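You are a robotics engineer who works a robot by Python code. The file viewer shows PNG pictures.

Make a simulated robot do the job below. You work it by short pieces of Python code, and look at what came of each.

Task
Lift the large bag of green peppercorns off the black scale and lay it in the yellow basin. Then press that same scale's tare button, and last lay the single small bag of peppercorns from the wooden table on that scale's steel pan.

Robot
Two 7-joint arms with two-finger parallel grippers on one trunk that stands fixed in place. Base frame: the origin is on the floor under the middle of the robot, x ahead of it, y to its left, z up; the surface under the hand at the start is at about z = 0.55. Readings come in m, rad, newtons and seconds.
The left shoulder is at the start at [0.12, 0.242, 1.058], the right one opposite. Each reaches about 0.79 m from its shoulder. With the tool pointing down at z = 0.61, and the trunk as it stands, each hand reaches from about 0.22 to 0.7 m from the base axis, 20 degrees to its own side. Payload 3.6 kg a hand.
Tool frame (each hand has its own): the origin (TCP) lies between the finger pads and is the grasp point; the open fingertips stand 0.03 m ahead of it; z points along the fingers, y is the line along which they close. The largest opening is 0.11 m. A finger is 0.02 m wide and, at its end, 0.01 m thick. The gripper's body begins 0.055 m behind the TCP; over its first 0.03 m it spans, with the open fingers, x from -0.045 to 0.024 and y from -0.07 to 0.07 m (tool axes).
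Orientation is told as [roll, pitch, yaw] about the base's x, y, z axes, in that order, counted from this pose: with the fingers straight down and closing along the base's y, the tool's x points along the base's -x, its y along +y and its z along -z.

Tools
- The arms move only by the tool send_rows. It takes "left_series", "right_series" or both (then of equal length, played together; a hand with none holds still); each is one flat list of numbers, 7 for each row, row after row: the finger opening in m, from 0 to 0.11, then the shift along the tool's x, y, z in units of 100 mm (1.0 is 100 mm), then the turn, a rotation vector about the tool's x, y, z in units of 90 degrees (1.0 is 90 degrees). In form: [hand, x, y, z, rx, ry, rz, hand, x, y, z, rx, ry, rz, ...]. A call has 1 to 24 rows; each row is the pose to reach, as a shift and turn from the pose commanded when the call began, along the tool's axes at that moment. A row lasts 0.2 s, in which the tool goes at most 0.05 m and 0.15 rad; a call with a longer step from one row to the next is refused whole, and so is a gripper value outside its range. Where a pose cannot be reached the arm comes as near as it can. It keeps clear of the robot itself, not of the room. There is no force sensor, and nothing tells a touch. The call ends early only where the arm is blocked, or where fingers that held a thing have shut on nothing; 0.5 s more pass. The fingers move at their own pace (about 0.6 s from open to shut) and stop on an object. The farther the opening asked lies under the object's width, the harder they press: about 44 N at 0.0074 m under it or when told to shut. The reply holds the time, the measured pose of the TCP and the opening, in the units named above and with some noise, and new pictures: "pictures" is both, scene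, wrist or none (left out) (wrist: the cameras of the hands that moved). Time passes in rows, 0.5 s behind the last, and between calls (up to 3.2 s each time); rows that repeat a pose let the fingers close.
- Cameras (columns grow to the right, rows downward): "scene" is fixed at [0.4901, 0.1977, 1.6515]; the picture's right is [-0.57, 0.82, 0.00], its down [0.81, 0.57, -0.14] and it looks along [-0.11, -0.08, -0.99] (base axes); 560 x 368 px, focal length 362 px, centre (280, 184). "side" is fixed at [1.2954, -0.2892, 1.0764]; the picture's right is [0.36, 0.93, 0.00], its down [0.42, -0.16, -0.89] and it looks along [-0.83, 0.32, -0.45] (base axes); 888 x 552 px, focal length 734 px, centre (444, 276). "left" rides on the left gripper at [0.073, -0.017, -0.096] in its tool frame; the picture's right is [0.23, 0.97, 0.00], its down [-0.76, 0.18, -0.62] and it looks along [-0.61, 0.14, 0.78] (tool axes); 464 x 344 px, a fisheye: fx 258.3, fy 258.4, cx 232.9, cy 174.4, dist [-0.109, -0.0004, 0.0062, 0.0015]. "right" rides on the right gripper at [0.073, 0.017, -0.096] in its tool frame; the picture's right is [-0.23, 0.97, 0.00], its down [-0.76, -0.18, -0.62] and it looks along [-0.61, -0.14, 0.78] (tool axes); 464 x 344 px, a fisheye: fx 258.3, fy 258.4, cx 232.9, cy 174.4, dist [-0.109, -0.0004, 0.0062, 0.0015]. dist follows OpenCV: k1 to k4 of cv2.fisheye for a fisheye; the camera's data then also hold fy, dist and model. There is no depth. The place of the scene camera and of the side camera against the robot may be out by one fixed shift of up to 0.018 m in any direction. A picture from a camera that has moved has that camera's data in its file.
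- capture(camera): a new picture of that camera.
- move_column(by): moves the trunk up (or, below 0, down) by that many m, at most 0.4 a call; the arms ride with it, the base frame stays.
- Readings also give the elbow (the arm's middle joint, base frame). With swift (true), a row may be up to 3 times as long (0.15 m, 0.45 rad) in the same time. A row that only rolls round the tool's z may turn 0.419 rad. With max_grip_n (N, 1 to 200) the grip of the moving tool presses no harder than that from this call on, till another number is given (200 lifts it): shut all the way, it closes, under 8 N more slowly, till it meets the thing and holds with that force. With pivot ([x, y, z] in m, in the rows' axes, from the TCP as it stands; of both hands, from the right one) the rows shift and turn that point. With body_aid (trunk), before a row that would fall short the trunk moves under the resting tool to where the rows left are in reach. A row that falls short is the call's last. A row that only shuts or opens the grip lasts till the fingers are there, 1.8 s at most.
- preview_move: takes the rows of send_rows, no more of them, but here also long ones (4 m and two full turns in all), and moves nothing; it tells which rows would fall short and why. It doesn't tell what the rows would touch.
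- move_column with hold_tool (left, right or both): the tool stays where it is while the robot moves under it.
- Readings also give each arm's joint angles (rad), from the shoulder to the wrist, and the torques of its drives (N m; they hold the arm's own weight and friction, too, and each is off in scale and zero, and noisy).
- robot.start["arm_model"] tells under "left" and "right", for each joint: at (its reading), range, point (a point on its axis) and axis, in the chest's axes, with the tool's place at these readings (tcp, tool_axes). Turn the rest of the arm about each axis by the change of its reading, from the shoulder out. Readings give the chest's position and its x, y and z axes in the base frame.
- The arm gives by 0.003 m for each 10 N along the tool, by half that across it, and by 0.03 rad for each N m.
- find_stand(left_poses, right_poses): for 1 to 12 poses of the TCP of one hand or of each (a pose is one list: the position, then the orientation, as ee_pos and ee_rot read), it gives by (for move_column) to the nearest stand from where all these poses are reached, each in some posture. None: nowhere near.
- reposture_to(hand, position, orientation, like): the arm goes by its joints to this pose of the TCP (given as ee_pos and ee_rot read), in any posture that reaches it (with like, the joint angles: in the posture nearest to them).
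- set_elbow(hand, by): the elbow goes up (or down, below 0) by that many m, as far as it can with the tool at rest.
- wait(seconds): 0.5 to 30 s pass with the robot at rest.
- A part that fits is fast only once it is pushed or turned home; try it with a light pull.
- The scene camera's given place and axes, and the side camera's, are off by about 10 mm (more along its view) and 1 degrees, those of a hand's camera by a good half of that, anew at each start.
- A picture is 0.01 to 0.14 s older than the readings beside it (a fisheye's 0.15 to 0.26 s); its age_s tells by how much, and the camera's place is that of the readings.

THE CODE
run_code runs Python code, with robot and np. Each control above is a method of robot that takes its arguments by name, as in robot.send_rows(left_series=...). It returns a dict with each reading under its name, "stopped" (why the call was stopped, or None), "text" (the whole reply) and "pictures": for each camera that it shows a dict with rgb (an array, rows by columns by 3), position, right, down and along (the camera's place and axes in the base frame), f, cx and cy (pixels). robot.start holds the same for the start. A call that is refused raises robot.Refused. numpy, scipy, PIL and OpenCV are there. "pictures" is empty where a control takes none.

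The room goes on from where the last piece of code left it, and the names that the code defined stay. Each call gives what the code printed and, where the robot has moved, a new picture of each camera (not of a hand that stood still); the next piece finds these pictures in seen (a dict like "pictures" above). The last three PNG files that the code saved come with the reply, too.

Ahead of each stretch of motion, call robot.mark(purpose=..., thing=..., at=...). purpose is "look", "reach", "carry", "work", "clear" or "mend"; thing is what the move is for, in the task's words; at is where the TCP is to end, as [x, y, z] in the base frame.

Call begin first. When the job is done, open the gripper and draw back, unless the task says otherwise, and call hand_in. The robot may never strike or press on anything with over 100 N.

Request:
begin()

```text
The code runs in /workdir/runs/start0.
time: 0.0
left_ee_pos: [0.3854, 0.3451, 0.7954]
left_ee_rot: [0.0, -0.001, 0.002]
left_grip_width: 0.1099
left_joint angles: [0.737, 1.372, -0.654, 2.318, 1.913, -1.887, 1.459]
left_joint torques: [6.06, 9.66, 6.98, 1.76, 0.16, -0.05, 0.03]
left_elbow: [0.1768, 0.5426, 0.9941]
right_ee_pos: [0.5281, -0.0075, 0.8218]
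right_ee_rot: [0.0, 0.0, 0.002]
right_grip_width: 0.1098
right_joint angles: [1.71, 0.215, -1.527, 1.539, 2.053, -1.923, 1.943]
right_joint torques: [15.79, -1.1, 3.81, 0.38, 0.1, -0.14, -0.28]
right_elbow: [0.4303, -0.2803, 1.0135]
trunk travel left (down, up): [-0.177, 0.587]
chest position: [0.1024, -0.0009, 1.0638]
chest axes: [[0.96, 0.0003, -0.28], [-0.0004, 1.0, -0.0002], [0.28, 0.0003, 0.96]]
at 0 s; pictures: scene, right, left, side
```

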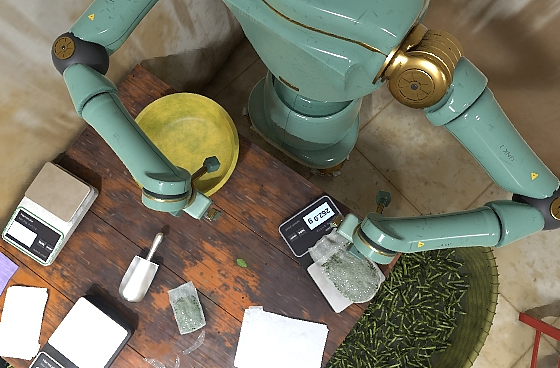

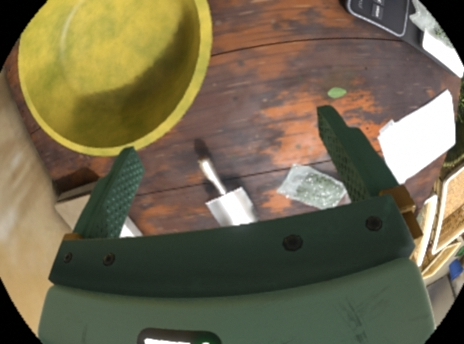

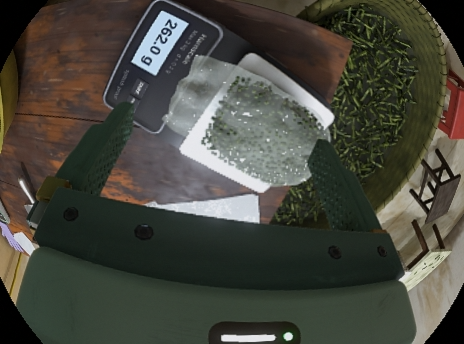

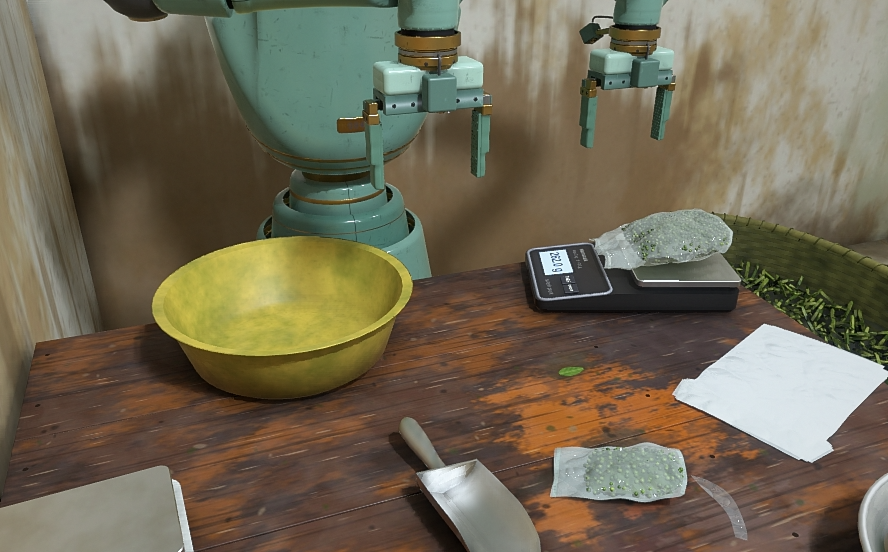

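```python
import numpy as np, cv2
from PIL import Image
S=robot.start
print(S.keys())
for k,p in S['pictures'].items():
    print(k,{a:(b if a!='rgb' else b.shape) for a,b in p.items()})
print(S['arm_model'])
def crop(p,box,s,name):
    im=Image.fromarray(p['rgb']).crop(box)
    im=im.resize((int(im.width*s),int(im.height*s)),Image.BICUBIC); im.save(name)
P=S['pictures']
crop(P['left'],(90,0,350,210),4,'a.png')
crop(P['side'],(510,190,760,330),5,'b.png')
crop(P['scene'],(260,180,400,330),6,'c.png')
```

```text
dict_keys(['stopped', 'text', 'time', 'left_ee_pos', 'left_ee_rot', 'left_grip_width', 'left_joint angles', 'left_joint torques', 'left_elbow', 'right_ee_pos', 'right_ee_rot', 'right_grip_width', 'right_joint angles', 'right_joint torques', 'right_elbow', 'trunk travel left (down, up)', 'chest position', 'chest axes', 'pictures', 'arm_model'])
scene {'position': array([0.4901, 0.1977, 1.6515]), 'right': array([-0.5713,  0.8207,  0.    ]), 'down': array([ 0.8131,  0.566 , -0.136 ]), 'along': array([-0.1117, -0.0777, -0.9907]), 'f': 361.9, 'cx': 280.0, 'cy': 184.0, 'age_s': 0.092, 'rgb': (368, 560, 3)}
right {'position': array([0.4554, 0.0093, 0.9187]), 'right': array([ 0.2254,  0.9743, -0.0021]), 'down': array([ 0.7617, -0.1749,  0.6239]), 'along': array([ 0.6075, -0.1423, -0.7814]), 'f': 258.3, 'cx': 232.9, 'cy': 174.4, 'fy': 258.4, 'dist': array([-0.109 , -0.0004,  0.0062,  0.0015]), 'model': 'fisheye', 'age_s': 0.202, 'rgb': (344, 464, 3)}
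left {'position': array([0.3132, 0.3285, 0.8884]), 'right': array([-2.302e-01,  9.731e-01,  9.000e-04]), 'down': array([0.7627, 0.1799, 0.6213]), 'along': array([ 0.6044,  0.1437, -0.7836]), 'f': 258.3, 'cx': 232.9, 'cy': 174.4, 'fy': 258.4, 'dist': array([-0.109 , -0.0004,  0.0062,  0.0015]), 'model': 'fisheye', 'age_s': 0.19, 'rgb': (344, 464, 3)}
side {'position': array([ 1.2954, -0.2892,  1.0764]), 'right': array([0.3574, 0.9339, 0.    ]), 'down': array([ 0.4216, -0.1614, -0.8923]), 'along': array([-0.8334,  0.3189, -0.4514]), 'f': 734.5, 'cx': 444.0, 'cy': 276.0, 'age_s': 0.1, 'rgb': (552, 888, 3)}
{'left': {'at': [0.73618, 1.372, -0.6538, 2.31745, 1.91271, -1.886, 1.45892], 'range': [[-1.15192, 2.96706], [-0.40143, 2.56563], [-2.56563, 2.56563], [0.03491, 2.51327], [-2.86234, 2.86234], [-2.86234, 2.86234], [-3.00197, 3.00197]], 'point': [[0.0193, 0.1735, 0.0002], [0.0193, 0.2415, 0.0002], [0.0317, 0.3333, -0.0135], [0.0895, 0.5439, -0.0428], [0.1705, 0.493, -0.0287], [0.2949, 0.3453, 0.004], [0.3103, 0.3453, -0.0488]], 'axis': [[0.0, -1.0, -0.0002], [0.7406, -0.0001, 0.672], [-0.1327, -0.9803, 0.1462], [0.0725, -0.1567, -0.985], [-0.6353, 0.754, -0.1667], [-0.966, -0.0977, 0.2392], [-0.28, -0.0002, 0.96]], 'slides': [False, False, False, False, False, False, False], 'tcp': [0.3481, 0.3454, -0.1784], 'tool_axes': [[-0.96, -0.0011, -0.28], [-0.0011, 1.0, -0.0001], [0.28, 0.0002, -0.96]]}, 'right': {'at': [1.71095, 0.21537, -1.52681, 1.53955, 2.05181, -1.92318, 1.94168], 'range': [[-1.15192, 2.96706], [-0.40143, 2.56563], [-2.56563, 2.56563], [0.03491, 2.51327], [-2.86234, 2.86234], [-2.86234, 2.86234], [-3.00197, 3.00197]], 'point': [[0.0193, -0.1739, 0.0001], [0.0193, -0.2419, 0.0001], [0.1098, -0.2619, 0.0129], [0.327, -0.2801, 0.045], [0.3767, -0.1979, 0.0561], [0.4228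, -0.0082, 0.0714], [0.4382, -0.0082, 0.0186]], 'axis': [[0.0, -1.0, -0.0002], [0.1403, 0.0002, -0.9901], [0.9673, -0.2136, 0.137], [-0.1495, -0.0431, 0.9878], [0.2353, 0.9688, 0.0779], [0.9148, 0.3145, -0.2534], [0.2809, 0.0, -0.9597]], 'slides': [False, False, False, False, False, False, False], 'tcp': [0.4762, -0.0082, -0.111], 'tool_axes': [[-0.9597, -0.0007, -0.2809], [-0.0007, 1.0, -0.0002], [0.2809, 0.0, -0.9597]]}}
at 0 s; pictures: a.png, b.png, c.png
```

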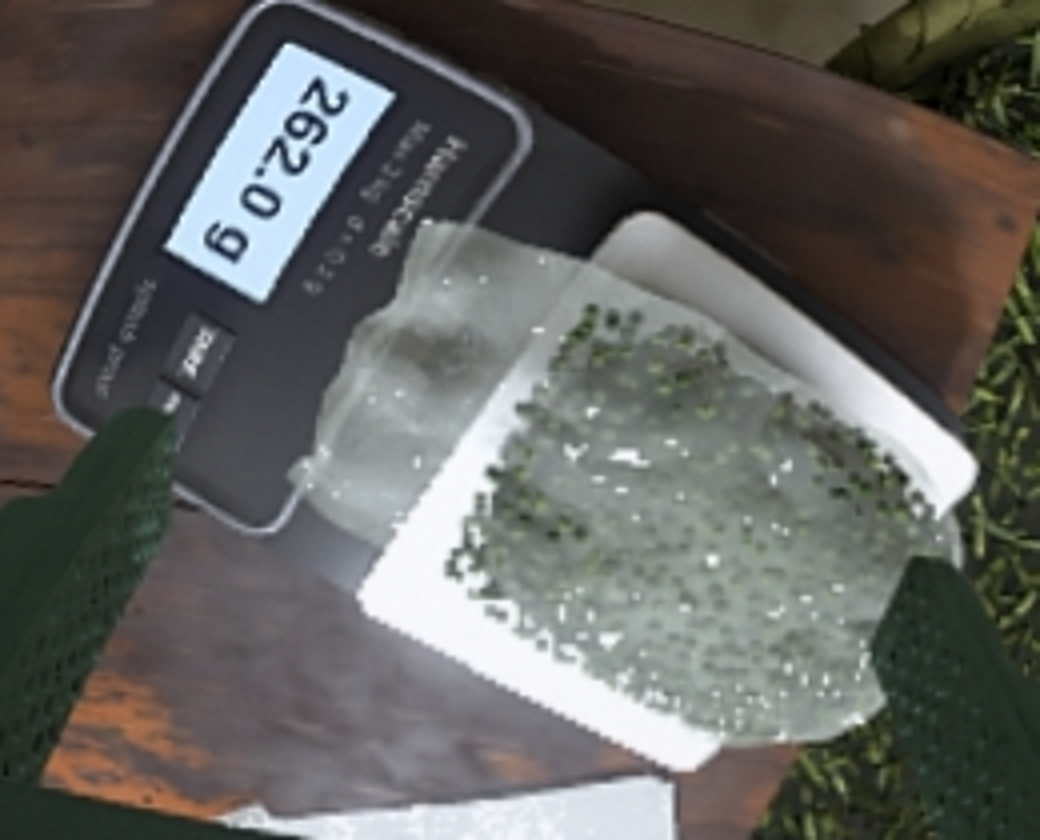

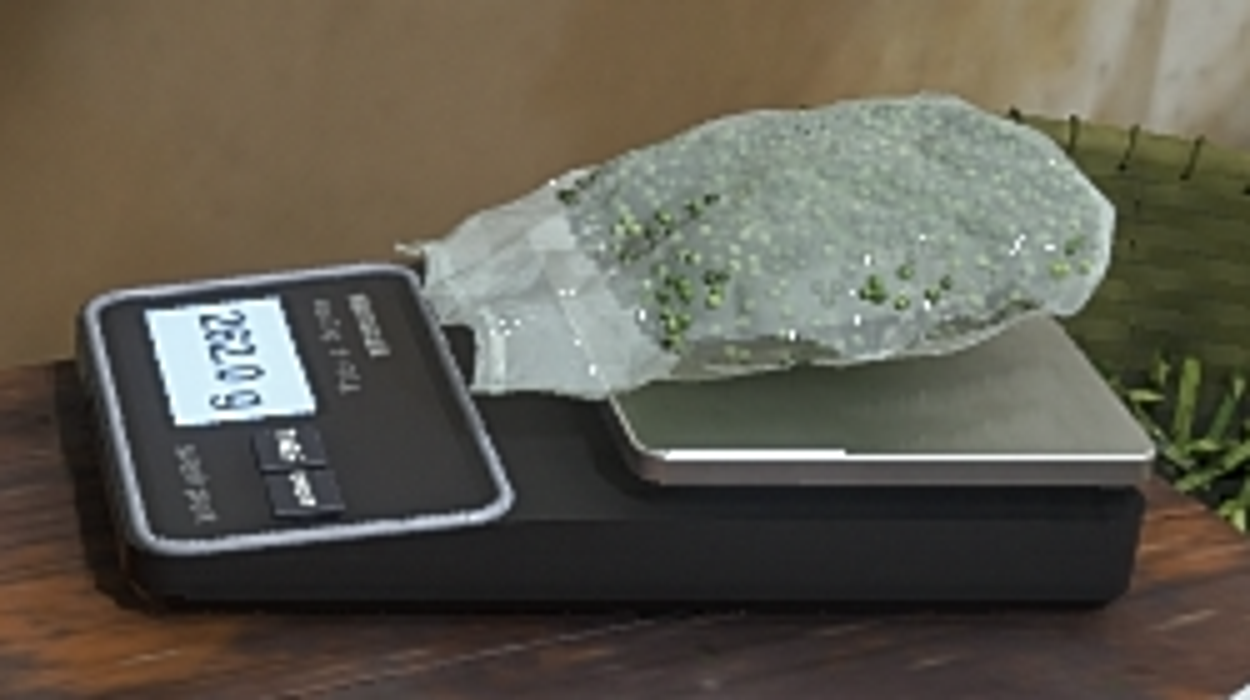

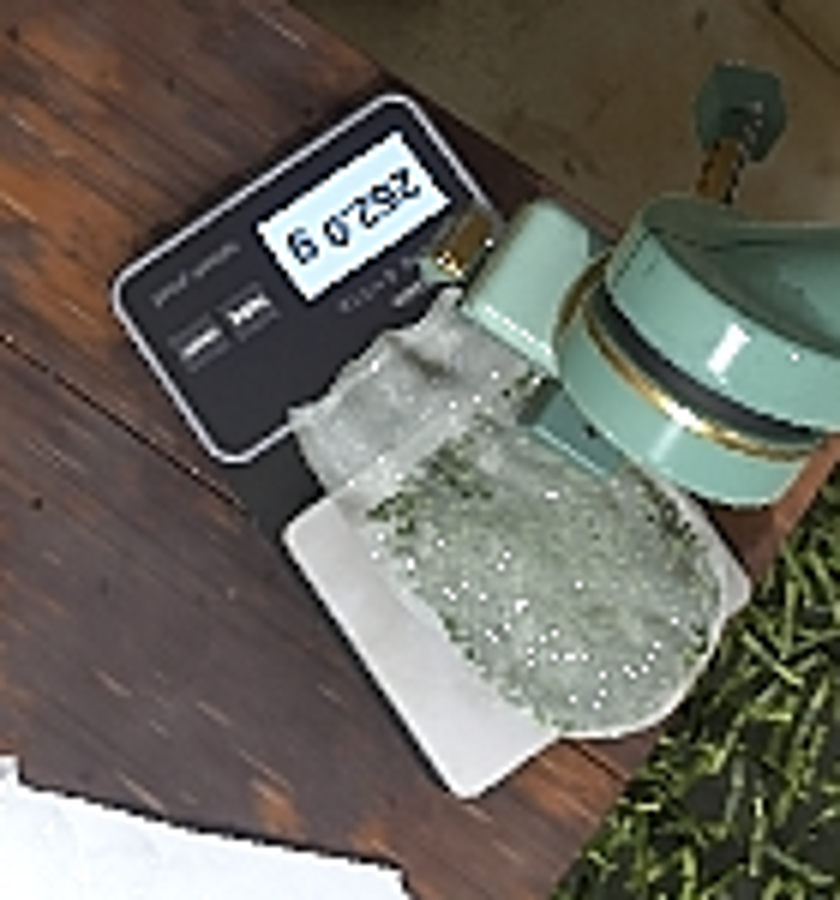

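```python
from scipy.spatial.transform import Rotation as Rot
from scipy.optimize import least_squares
def camR(p): 
    R=np.stack([p['right'],p['down'],p['along']],1); u,s,vt=np.linalg.svd(R); return u@vt
def ray(p,uv):
    u,v=uv
    if p.get('model')=='fisheye':
        K=np.array([[p['f'],0,p['cx']],[0,p['fy'],p['cy']],[0,0,1]])
        q=cv2.fisheye.undistortPoints(np.array([[[u,v]]],float),K,np.array(p['dist'],float))[0,0]
    else: q=np.array([(u-p['cx'])/p['f'],(v-p['cy'])/p['f']])
    d=camR(p)@np.array([q[0],q[1],1.]); return np.array(p['position']),d/np.linalg.norm(d)
def proj(p,X):
    c=camR(p).T@(np.array(X)-p['position'])
    if p.get('model')=='fisheye':
        r=np.hypot(c[0],c[1]); th=np.arctan2(r,c[2]); k=p['dist']
        td=th*(1+k[0]*th**2+k[1]*th**4+k[2]*th**6+k[3]*th**8)
        return np.array([p['cx']+p['f']*td*c[0]/r,p['cy']+p['fy']*td*c[1]/r])
    return np.array([p['cx']+p['f']*c[0]/c[2],p['cy']+p['f']*c[1]/c[2]])
def onz(p,uv,z):
    o,d=ray(p,uv); return o+d*(z-o[2])/d[2]
def tri(obs):
    A=np.zeros((3,3));b=np.zeros(3);rs=[ray(p,uv) for p,uv in obs]
    for o,d in rs:
        M=np.eye(3)-np.outer(d,d);A+=M;b+=M@o
    X=np.linalg.solve(A,b)
    return X,[float(np.linalg.norm(np.cross(X-o,d))) for o,d in rs]
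def avg(cam,n=4):
    ps=[robot.capture(camera=cam)['pictures'][cam] for i in range(n)]
    p=dict(ps[-1]); p['rgb']=np.mean([q['rgb'].astype(float) for q in ps],0).round().astype(np.uint8)
    for k in('position','right','down','along'): p[k]=np.mean([q[k] for q in ps],0)
    return p
A0={c:avg(c) for c in('scene','side','left','right')}
np.set_printoptions(precision=4,suppress=True)
for c in A0: print(c,A0[c]['rgb'].shape,A0[c]['position'],A0[c]['along'])
crop(A0['scene'],(0,60,420,368),3,'a.png')
crop(A0['right'],(0,0,464,260),3,'b.png')
crop(A0['left'],(0,0,464,260),3,'c.png')
```

```text
scene (368, 560, 3) [0.4901 0.1977 1.6515] [-0.1117 -0.0777 -0.9907]
side (552, 888, 3) [ 1.2954 -0.2892  1.0764] [-0.8334  0.3189 -0.4514]
left (344, 464, 3) [0.3132 0.3285 0.8884] [ 0.6044  0.1437 -0.7836]
right (344, 464, 3) [0.4554 0.0093 0.9187] [ 0.6075 -0.1423 -0.7814]
at 0 s; pictures: a.png, b.png, c.png
```

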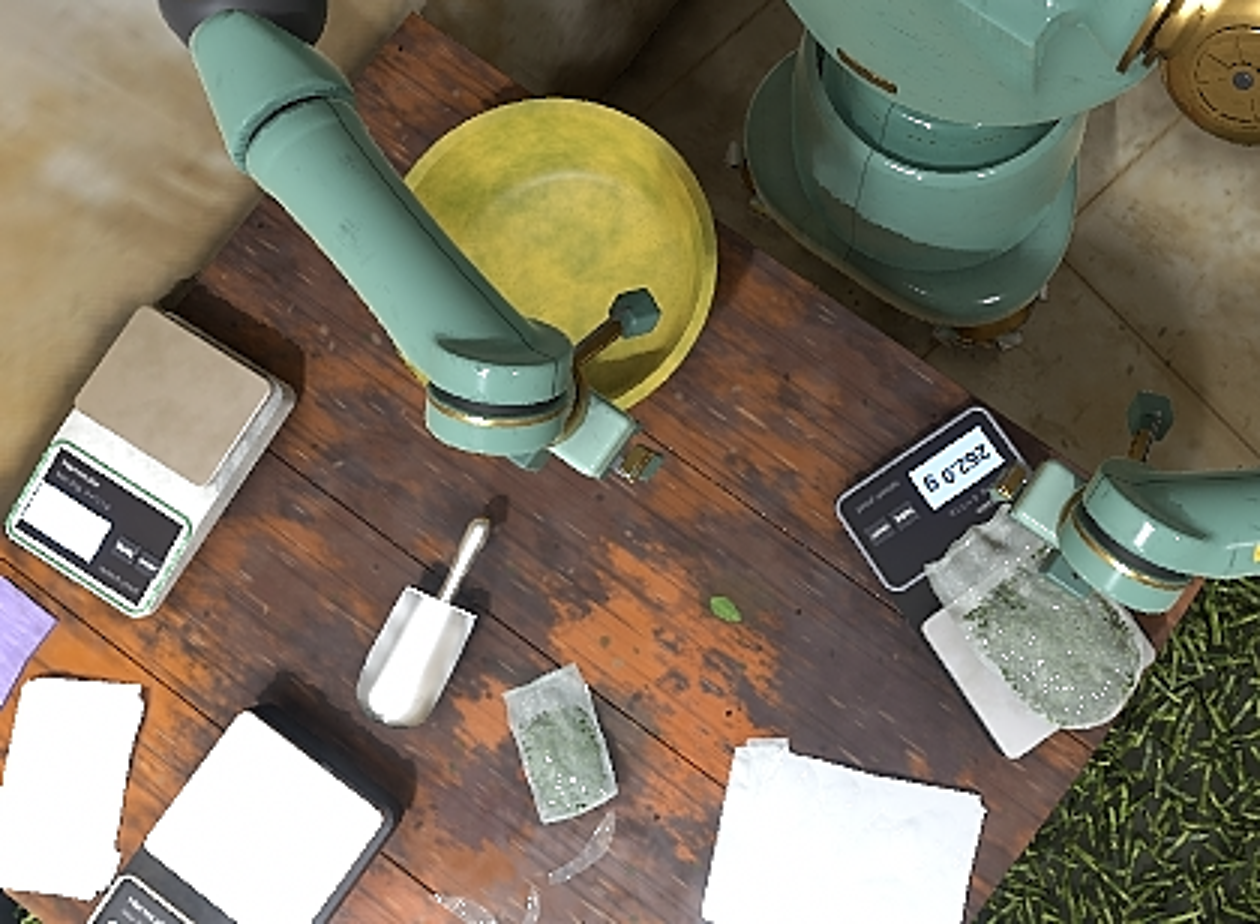

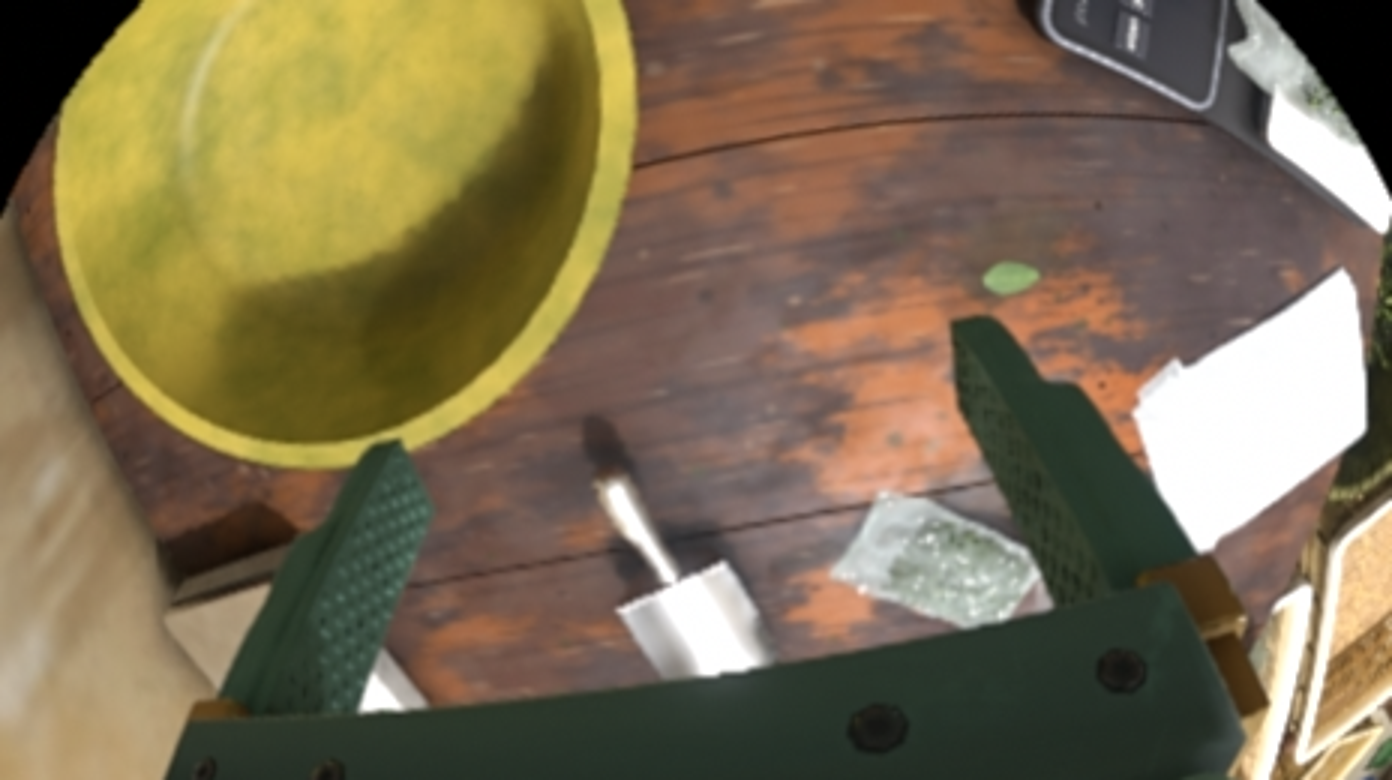

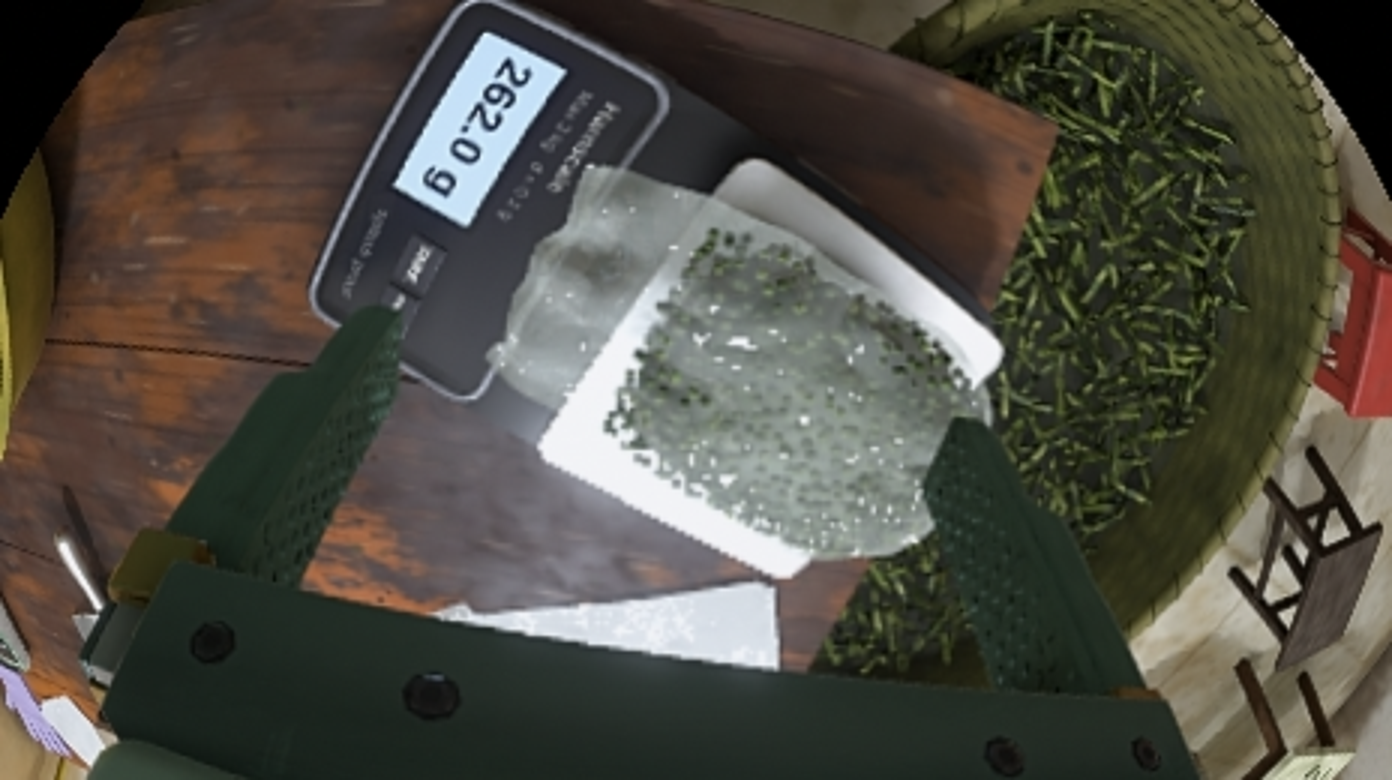

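```python
crop(A0['side'],(330,0,700,200),4,'a.png')
crop(A0['side'],(520,310,888,552),4,'b.png')
crop(A0['side'],(130,220,430,420),4,'c.png')
for h in('left','right'):
    p=np.array(S[h+'_ee_pos'])
    for sg in(-1,1):
        X=p+[0,sg*0.06,-0.03]
        print(h,sg,'side',(proj(A0['side'],X)-[330,0])*4,'own',proj(A0[h],X)*3,proj(A0[h],p+[-0.01,sg*0.055,-0.03])*3,proj(A0[h],p+[0.01,sg*0.055,-0.03])*3)
```

```text
left -1 side [1029.3339  564.1152] own [388.4887 369.7511] [414.7855 326.4351] [410.0407 417.5753]
left 1 side [1303.6916  531.7713] own [977.5875 486.6583] [976.6336 442.1848] [938.828  519.1945]
right -1 side [220.6519 735.0644] own [423.73   474.1404] [425.2389 430.2944] [461.4377 506.3119]
right 1 side [606.4205 686.2864] own [1000.753   361.8977] [974.7891 319.336 ] [979.6903 408.6734]
at 0 s; pictures: a.png, b.png, c.png
```

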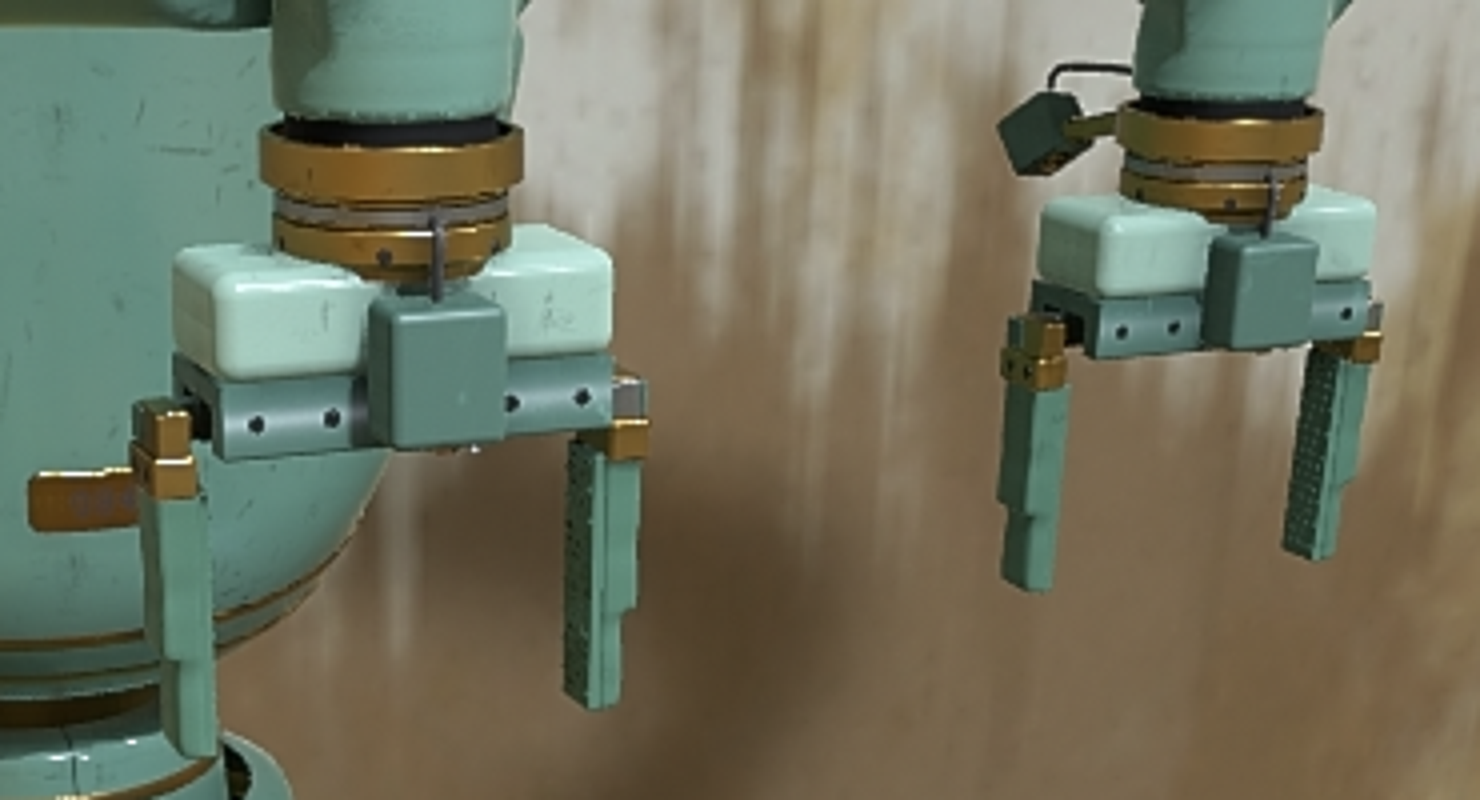

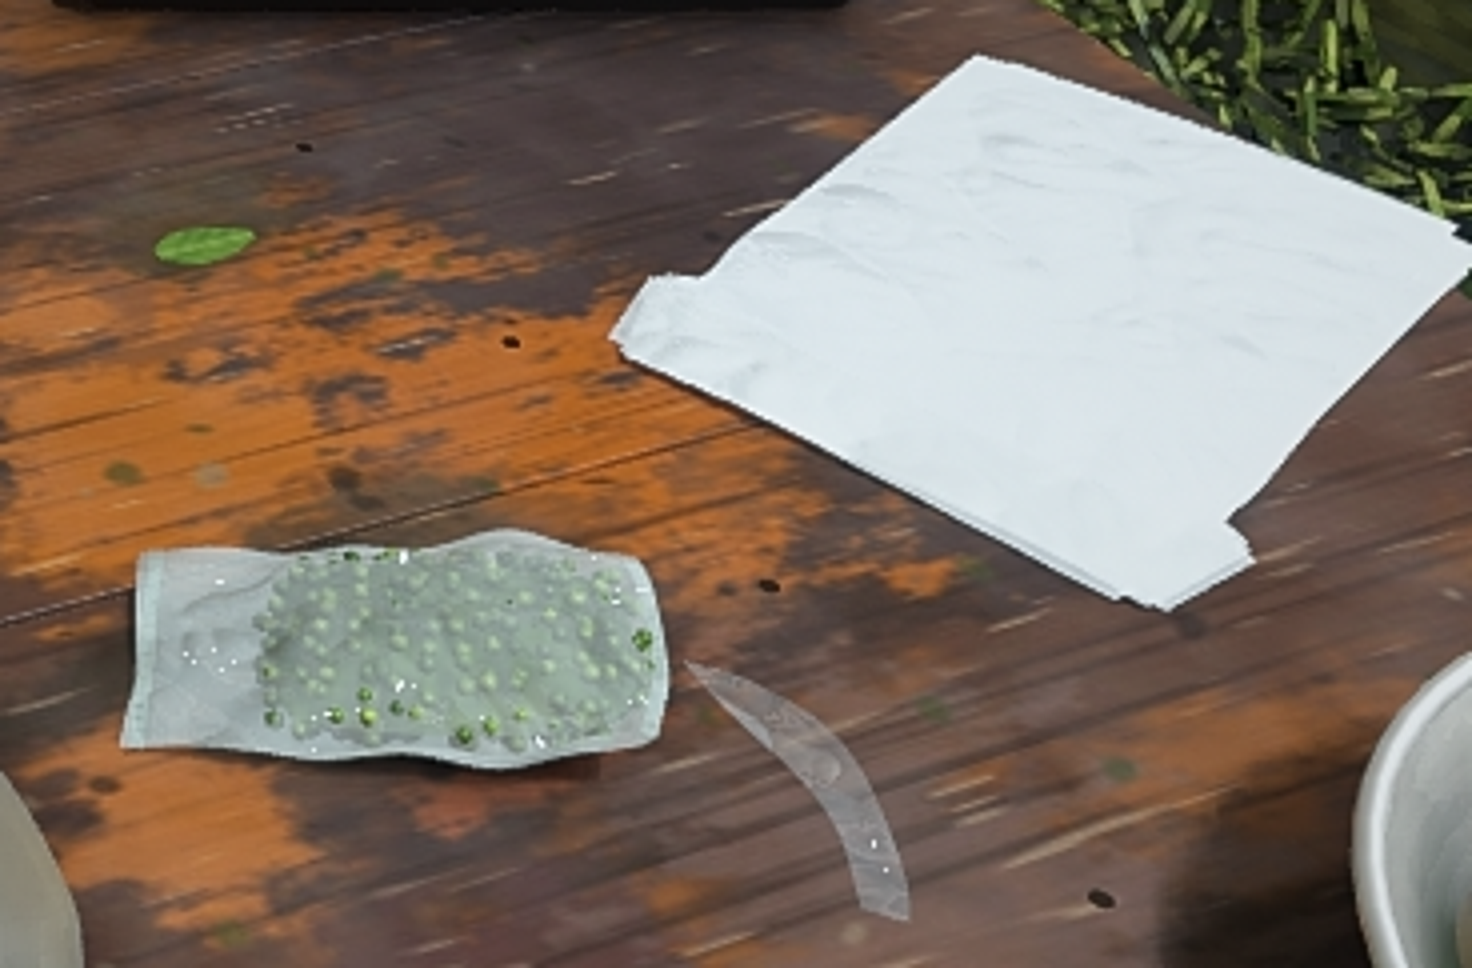

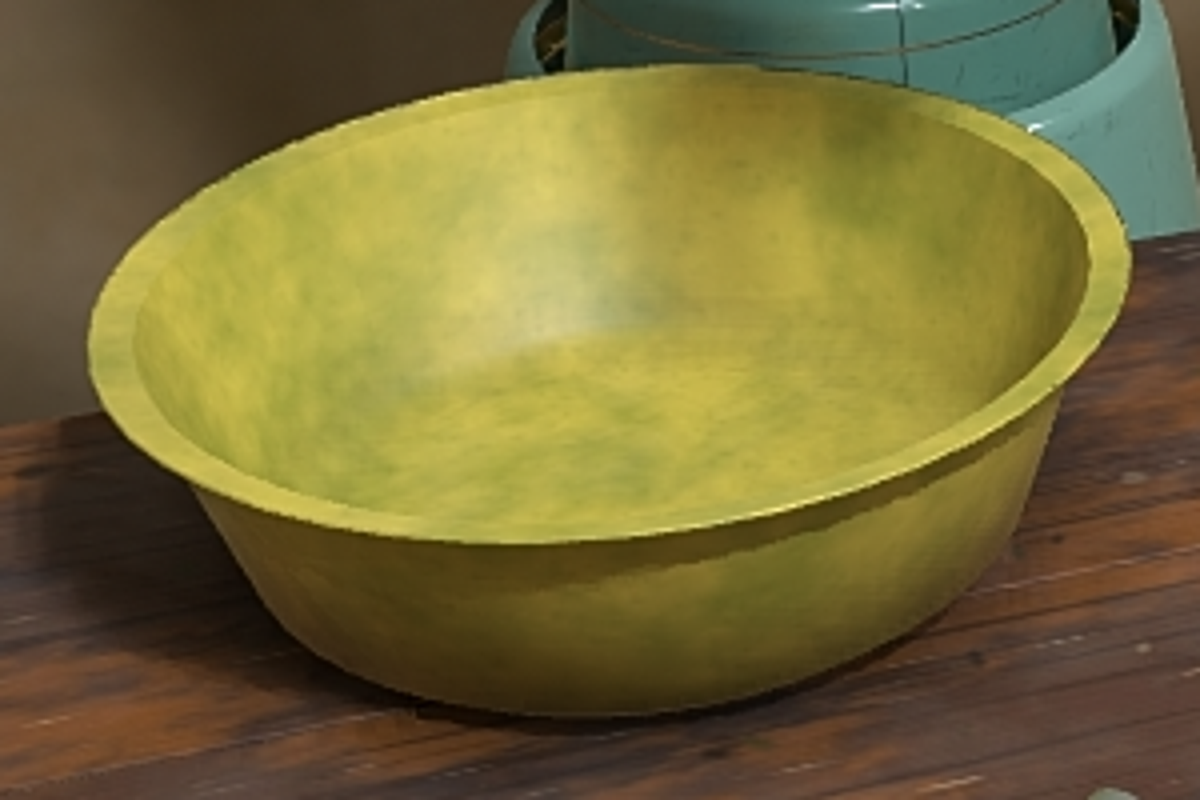

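```python
def c(x0,y0,s): return lambda X,Y:(x0+X/s,y0+Y/s)
L4=c(90,0,4);SD5=c(510,190,5);SC6=c(260,180,6);SC3=c(0,60,3);H3=c(0,0,3);SDa=c(330,0,4);SDb=c(520,310,4);SDc=c(130,220,4)
pics={'scene':('scene',A0['scene']),'side':('side',A0['side']),'L0':('left',A0['left']),'R0':('right',A0['right'])}
pts={
'dA':{'L0':L4(287,43),'side':SD5(143,311),'scene':SC6(398,130)},
'dB':{'L0':L4(396,93),'side':SD5(279,298),'scene':SC6(450,203)},
'dC':{'L0':L4(262,303),'side':SD5(316,411),'scene':SC6(308,301)},
'dD':{'L0':L4(163,247),'side':SD5(176,426),'scene':SC6(258,225)},
'tare':{'L0':L4(199,353),'side':SD5(289,446),'scene':SC6(249,310)},
'mode':{'R0':H3(1133,35),'side':SD5(305,490),'scene':SC6(200,345)},
'leaf':{'R0':H3(1010,278),'side':SDb(204,245),'scene':SC3(725,609)},
'dot1':{'R0':H3(1098,205),'side':SDb(304,147),'scene':SC6(37,503)},
'dot2':{'R0':H3(1102,385),'side':SDb(511,342)},
'sb1':{'R0':H3(882,493),'side':SDb(138,552),'scene':SC3(575,663)},
'sb2':{'R0':H3(830,574),'side':SDb(121,747),'scene':SC3(502,693)},
'pap1':{'R0':H3(1343,268),'side':SDb(977,55),'scene':SC3(981,793),'L0':H3(757,582)},
'pap2':{'R0':H3(1173,359),'side':SDb(651,276),'scene':SC3(789,739)},
'pap3':{'R0':H3(1134,412),'side':SDb(610,337),'scene':SC3(736,745)},
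'tcorner':{'side':(36,343),'scene':SC3(413,13)},
'scoop1':{'R0':H3(617,610),'side':(416,473),'scene':SC3(407,586)},
'scoop2':{'R0':H3(724,561),'side':(477,459.5),'scene':SC3(477,616)},
}
lp=np.array(S['left_ee_pos']);rp=np.array(S['right_ee_pos'])
known=[('side',rp+[.01,-.06,-.03],SDa(198,756)),('side',rp+[.01,.06,-.03],SDa(603,709)),('side',lp+[.01,-.06,-.03],SDa(1037,591)),('side',lp+[.01,.06,-.03],SDa(1323,559)),
('L0',lp+[-.01,-.055,-.03],H3(402,310)),('L0',lp+[-.01,.055,-.03],H3(951,418)),('R0',rp+[-.01,-.055,-.03],H3(401,440)),('R0',rp+[-.01,.055,-.03],H3(951,321))]
table=['leaf','dot1','dot2','tcorner']
cams=['scene','side','left','right']
def corr(p,d):
    q=dict(p);R=camR(p);R2=R@Rot.from_rotvec(d[3:]).as_matrix()
    q['position']=np.array(p['position'])+R@d[:3];q['right'],q['down'],q['along']=R2.T;return q
def BA(verbose=True):
    global D,XP,ZT
    names=list(pts)
    X0=[tri([(pics[k][1],uv) for k,uv in pts[n].items()])[0] for n in names]
    def res(v,det=False):
        D={cm:v[6*i:6*i+6] for i,cm in enumerate(cams)};zt=v[24];X=v[25:].reshape(-1,3)
        Q={k:corr(p,D[cm]) for k,(cm,p) in pics.items()};r=[]
        for n,x in zip(names,X):
            es={k:proj(Q[k],x)-uv for k,uv in pts[n].items()}
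            for e in es.values(): r+=list(e/0.7)
            if det: print(n,x,{k:e.round(1).tolist() for k,e in es.items()})
            if n in table: r.append((x[2]-zt)/0.001)
        for k,x,uv in known:
            e=proj(Q[k],x)-uv; r+=list(e/(0.7 if k.startswith('s') else 1.5))
            if det: print(k,e.round(1))
        for cm in cams:
            s=[.012,.012,.018,.015,.015,.015] if cm[0]=='s' else [.004,.004,.006,.009,.009,.009]
            r+=list(D[cm]/s)
        r.append((zt-.55)/.01)
        return np.array(r)
    sol=least_squares(res,np.r_[np.zeros(24),.55,np.ravel(X0)],loss='soft_l1',f_scale=2,x_scale=0.01)
    v=sol.x; res(v,verbose)
    D={cm:v[6*i:6*i+6] for i,cm in enumerate(cams)};ZT=v[24];XP=dict(zip(names,v[25:].reshape(-1,3)))
    print(D,ZT)
BA()
C0={cm:corr(A0[cm],D[cm]) for cm in cams}
```

```text
dA [0.33   0.2499 0.5796] {'L0': [-0.3, -0.4], 'side': [0.3, 0.1], 'scene': [-0.1, 0.4]}
dB [0.3444 0.2895 0.5841] {'L0': [0.2, 0.2], 'side': [-0.4, -0.0], 'scene': [0.0, -0.0]}
dC [0.4215 0.2594 0.5837] {'L0': [-0.0, 0.1], 'side': [0.1, 0.0], 'scene': [0.0, -0.2]}
dD [0.4064 0.2202 0.5788] {'L0': [0.2, 0.0], 'side': [-0.3, -0.1], 'scene': [-0.1, 0.3]}
tare [0.4415 0.2392 0.5848] {'L0': [-0.3, -0.2], 'side': [0.3, 0.1], 'scene': [0.1, 0.0]}
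mode [0.4682 0.2287 0.5847] {'R0': [0.3, 0.0], 'side': [-0.1, 0.1], 'scene': [-0.0, -0.2]}
leaf [0.6138 0.1485 0.552 ] {'R0': [0.1, -0.0], 'side': [-0.1, 0.1], 'scene': [0.1, -0.0]}
dot1 [0.5745 0.2085 0.5521] {'R0': [-0.1, 0.0], 'side': [0.0, 0.1], 'scene': [0.2, -0.2]}
dot2 [0.6905 0.2085 0.5517] {'R0': [-0.5, -0.0], 'side': [0.2, -0.2]}
sb1 [0.738  0.0585 0.553 ] {'R0': [-1.1, -0.5], 'side': [0.7, -0.2], 'scene': [-0.5, -0.1]}
sb2 [0.799  0.0201 0.5505] {'R0': [-0.6, 0.2], 'side': [0.2, -0.0], 'scene': [0.6, -0.1]}
pap1 [0.6147 0.4462 0.5597] {'R0': [0.9, 0.2], 'side': [-1.5, 0.6], 'scene': [0.1, 0.7], 'L0': [0.6, 0.6]}
pap2 [0.6781 0.2672 0.5528] {'R0': [0.5, -0.2], 'side': [0.0, 0.1], 'scene': [-0.7, -0.2]}
pap3 [0.7081 0.2296 0.5598] {'R0': [-0.8, -0.1], 'side': [0.5, -0.2], 'scene': [-0.1, -0.6]}
tcorner [ 0.3031 -0.4802  0.5517] {'side': [0.1, -0.1], 'scene': [-0.3, -0.1]}
scoop1 [ 0.7624 -0.106   0.5892] {'R0': [0.8, 0.2], 'side': [-0.5, 0.0], 'scene': [0.3, 0.1]}
scoop2 [ 0.7505 -0.0382  0.5757] {'R0': [0.6, 0.2], 'side': [-0.5, 0.0], 'scene': [0.3, 0.3]}
side [0.2 0.5]
side [-0.3  0. ]
side [ 0.7 -0.5]
side [-0.2 -0.4]
L0 [ 0.3 -0.4]
L0 [-0.9  0.1]
R0 [ 0.1 -0.3]
R0 [ 0.4 -0. ]
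{'scene': array([-0.0021,  0.005 ,  0.0249,  0.0115,  0.0022,  0.0002]), 'side': array([ 0.0068,  0.0059,  0.0287,  0.0156,  0.0001, -0.0024]), 'left': array([ 0.0021,  0.0025, -0.0046, -0.0172,  0.0148,  0.0031]), 'right': array([ 0.0047, -0.0004,  0.0012,  0.0067,  0.0013,  0.0065])} 0.5519067593870997
at 0 s; pictures: none, as the robot has not moved
```

```python
rim={'side':[SDc(*a) for a in[(89,350),(130,245),(250,160),(450,90),(700,63),(900,87),(1060,150),(1132,260),(1080,365),(900,475),(520,545),(300,520),(140,450)]],
'scene':[SC3(*a) for a in[(405,178),(470,118),(560,96),(660,135),(718,255),(690,350),(630,407)]],
'right':[H3(*a) for a in[(55,170),(85,330),(180,430),(310,469),(480,415),(600,265),(638,100)]]}
def rr(v):
    return [np.linalg.norm(onz(C0[k],uv,v[2])[:2]-v[:2])-v[3] for k in rim for uv in rim[k]]
s=least_squares(rr,[.45,-.15,.65,.15]);basin=s.x;print('basin',basin,np.abs(s.fun).max())
for a in[(300,645),(450,705),(600,716),(800,685),(950,605)]:
    x=onz(C0['side'],SDc(*a),ZT+.004);print(np.linalg.norm(x[:2]-basin[:2]))
print('pan1',tri([(C0['left'],L4(357,600)),(C0['side'],SD5(645,457)),(C0['scene'],SC6(285,535))]))
print('pan2',tri([(C0['left'],L4(688,770)),(C0['side'],SD5(1152,457)),(C0['scene'],SC6(463,797))]))
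print('pan3',tri([(C0['left'],L4(977,468)),(C0['scene'],SC6(750,592))]))
def ortho(p,z,x0,x1,y0,y1,res=.0004):
    xs=np.arange(x0,x1,res);ys=np.arange(y0,y1,res)
    X,Y=np.meshgrid(xs,ys,indexing='ij');W=np.stack([X,Y,np.full_like(X,z)],-1)
    cc=(W-p['position'])@camR(p)
    if p.get('model')=='fisheye':
        r=np.hypot(cc[...,0],cc[...,1]);th=np.arctan2(r,cc[...,2]);k=p['dist'];td=th*(1+k[0]*th**2+k[1]*th**4+k[2]*th**6+k[3]*th**8)
        u=p['cx']+p['f']*td*cc[...,0]/r;v=p['cy']+p['fy']*td*cc[...,1]/r
    else: u=p['cx']+p['f']*cc[...,0]/cc[...,2];v=p['cy']+p['f']*cc[...,1]/cc[...,2]
    im=cv2.remap(p['rgb'],(u-.5).astype(np.float32),(v-.5).astype(np.float32),cv2.INTER_CUBIC)
    for x in np.arange(np.ceil(x0*50)/50,x1,.02):
        i=int((x-x0)/res);cv2.putText(im,'%.2f'%x,(0,i+4),0,.4,(255,255,0),1)
        for y in np.arange(np.ceil(y0*50)/50,y1,.02):
            j=int((y-y0)/res);cv2.circle(im,(j,i),1,(255,0,0),-1)
            cv2.putText(im,'%.2f'%y,(j-14,12),0,.4,(255,255,0),1)
    return im
Image.fromarray(np.hstack([ortho(C0[k],.61,.3,.58,.24,.52) for k in('left','scene')])).save('a.png')
Image.fromarray(np.hstack([ortho(C0[k],.56,.7,.88,0,.2) for k in('right','scene','side')])).save('b.png')
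Image.fromarray(np.hstack([ortho(C0[k],.595,.3,.58,.24,.52) for k in('left','side')])).save('c.png')
```

```text
basin [ 0.439  -0.1663  0.6438  0.1592] 0.006606188588436729
0.12017989379377673
0.11667765459060811
0.11625586848266568
0.11881824318417573
0.11888507543110827
pan1 (array([0.5169, 0.3087, 0.6039]), [0.00027383839122994166, 0.0012784108065745452, 0.001357360365985326])
pan2 (array([0.5667, 0.4414, 0.6042]), [0.00187093136494008, 0.0013337859058826739, 0.0012515339942443706])
pan3 (array([0.4165, 0.5011, 0.5998]), [0.0010251375462213682, 0.001025137546221156])
at 0 s; pictures: a.png, b.png, c.png
```

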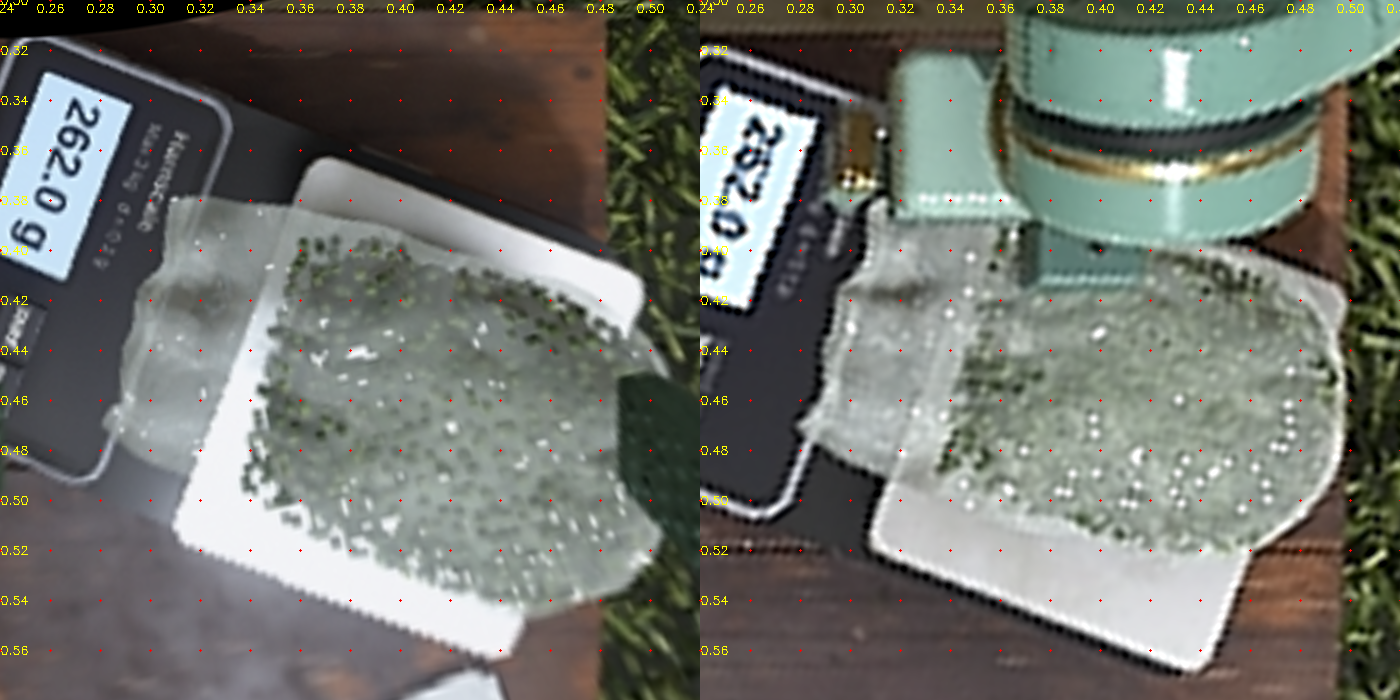

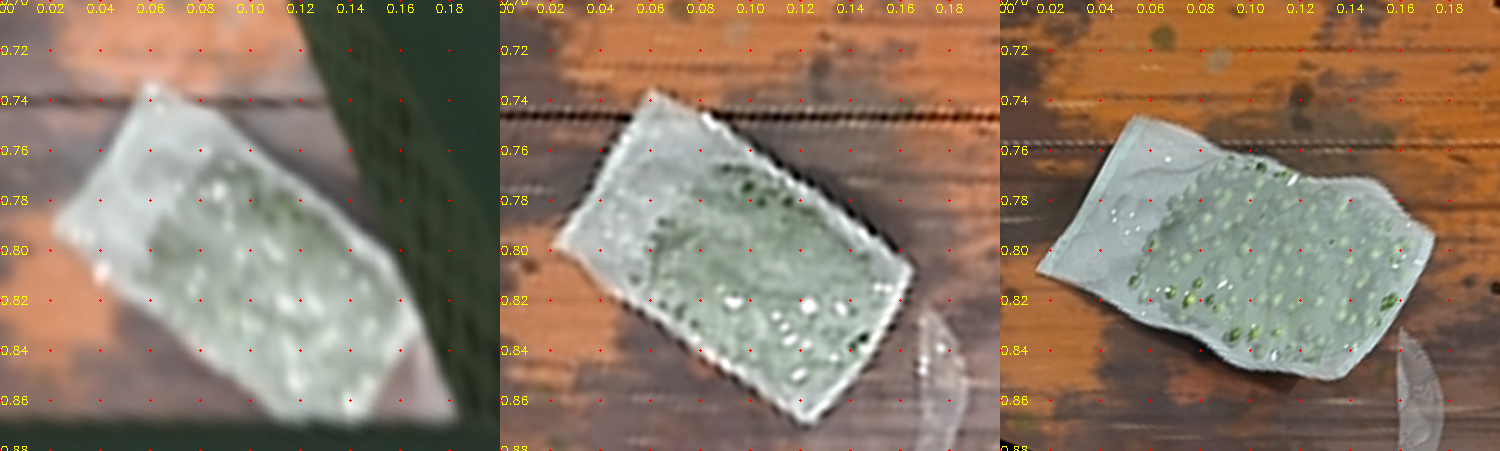

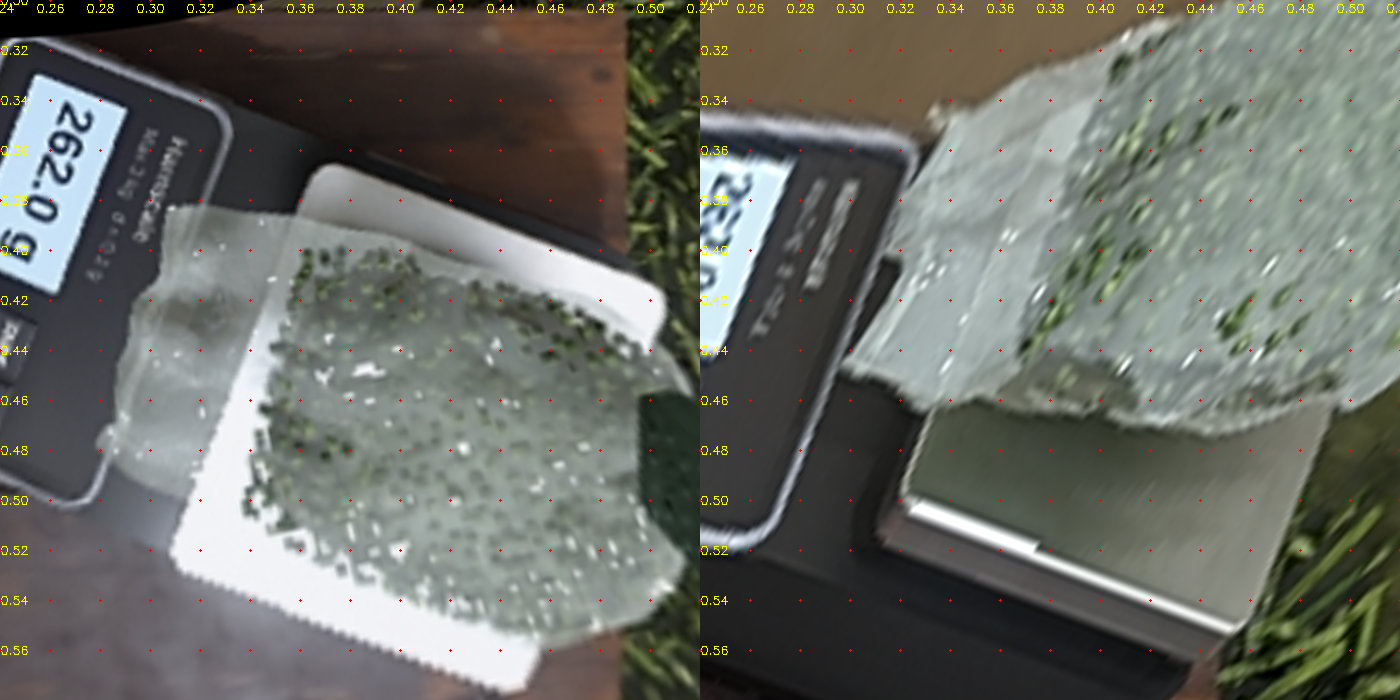

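```python
d2r=np.pi/180
for nm,kw in [('big',dict(left_poses=[[.455,.41,.638,0,0,-103*d2r]])),
 ('basin',dict(left_poses=[[.44,-.15,.6,0,0,-103*d2r],[.44,-.15,.78,0,0,-103*d2r]])),
 ('tare',dict(left_poses=[[.44,.24,.61,0,0,-111*d2r]])),
 ('small',dict(left_poses=[[.812,.107,.586,0,0,-124*d2r]])),
 ('small2',dict(left_poses=[[.812,.107,.586,0,0,56*d2r]])),
 ('smallR',dict(right_poses=[[.812,.107,.586,0,0,56*d2r]])),
 ('all',dict(left_poses=[[.812,.107,.586,0,0,-124*d2r],[.44,.24,.61,0,0,-111*d2r],[.455,.41,.638,0,0,-103*d2r],[.44,-.15,.6,0,0,-103*d2r]])),
 ('bigR',dict(right_poses=[[.455,.41,.638,0,0,77*d2r]]))]:
    try: print(nm,robot.find_stand(**kw)['text'])
    except Exception as e: print(nm,e)
for a in[(930,93),(800,108),(700,125),(600,168),(1115,215),(520,197),(400,247)]:
    o,d=ray(C0['side'],SD5(*a))
    print(a,[o+d*(x-o[0])/d[0] for x in(.38,.42,.45)])
crop(A0['side'],(580,195,750,290),8,'a.png')
crop(A0['left'],(155,40,345,200),7,'b.png')
```

```text
big by: 0.0
basin by: None
tare by: 0.0
small by: None
small2 by: None
smallR by: None
all by: None
bigR by: None
(930, 93) [array([0.38  , 0.5044, 0.6377]), array([0.42  , 0.4697, 0.6565]), array([0.45  , 0.4436, 0.6705])]
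(800, 108) [array([0.38  , 0.4538, 0.6393]), array([0.42  , 0.4213, 0.658 ]), array([0.45 , 0.397, 0.672])]
(700, 125) [array([0.38  , 0.4162, 0.6387]), array([0.42  , 0.3854, 0.6574]), array([0.45  , 0.3623, 0.6714])]
(600, 168) [array([0.38  , 0.3805, 0.6291]), array([0.42  , 0.3512, 0.6483]), array([0.45  , 0.3293, 0.6626])]
(1115, 215) [array([0.38  , 0.5904, 0.5825]), array([0.42  , 0.5518, 0.6037]), array([0.45  , 0.5228, 0.6196])]
(520, 197) [array([0.38  , 0.352 , 0.6234]), array([0.42  , 0.324 , 0.6428]), array([0.45  , 0.3031, 0.6574])]
(400, 247) [array([0.38  , 0.3101, 0.6128]), array([0.42  , 0.284 , 0.6327]), array([0.45  , 0.2645, 0.6476])]
at 0 s; pictures: scene, side, a.png, b.png
```

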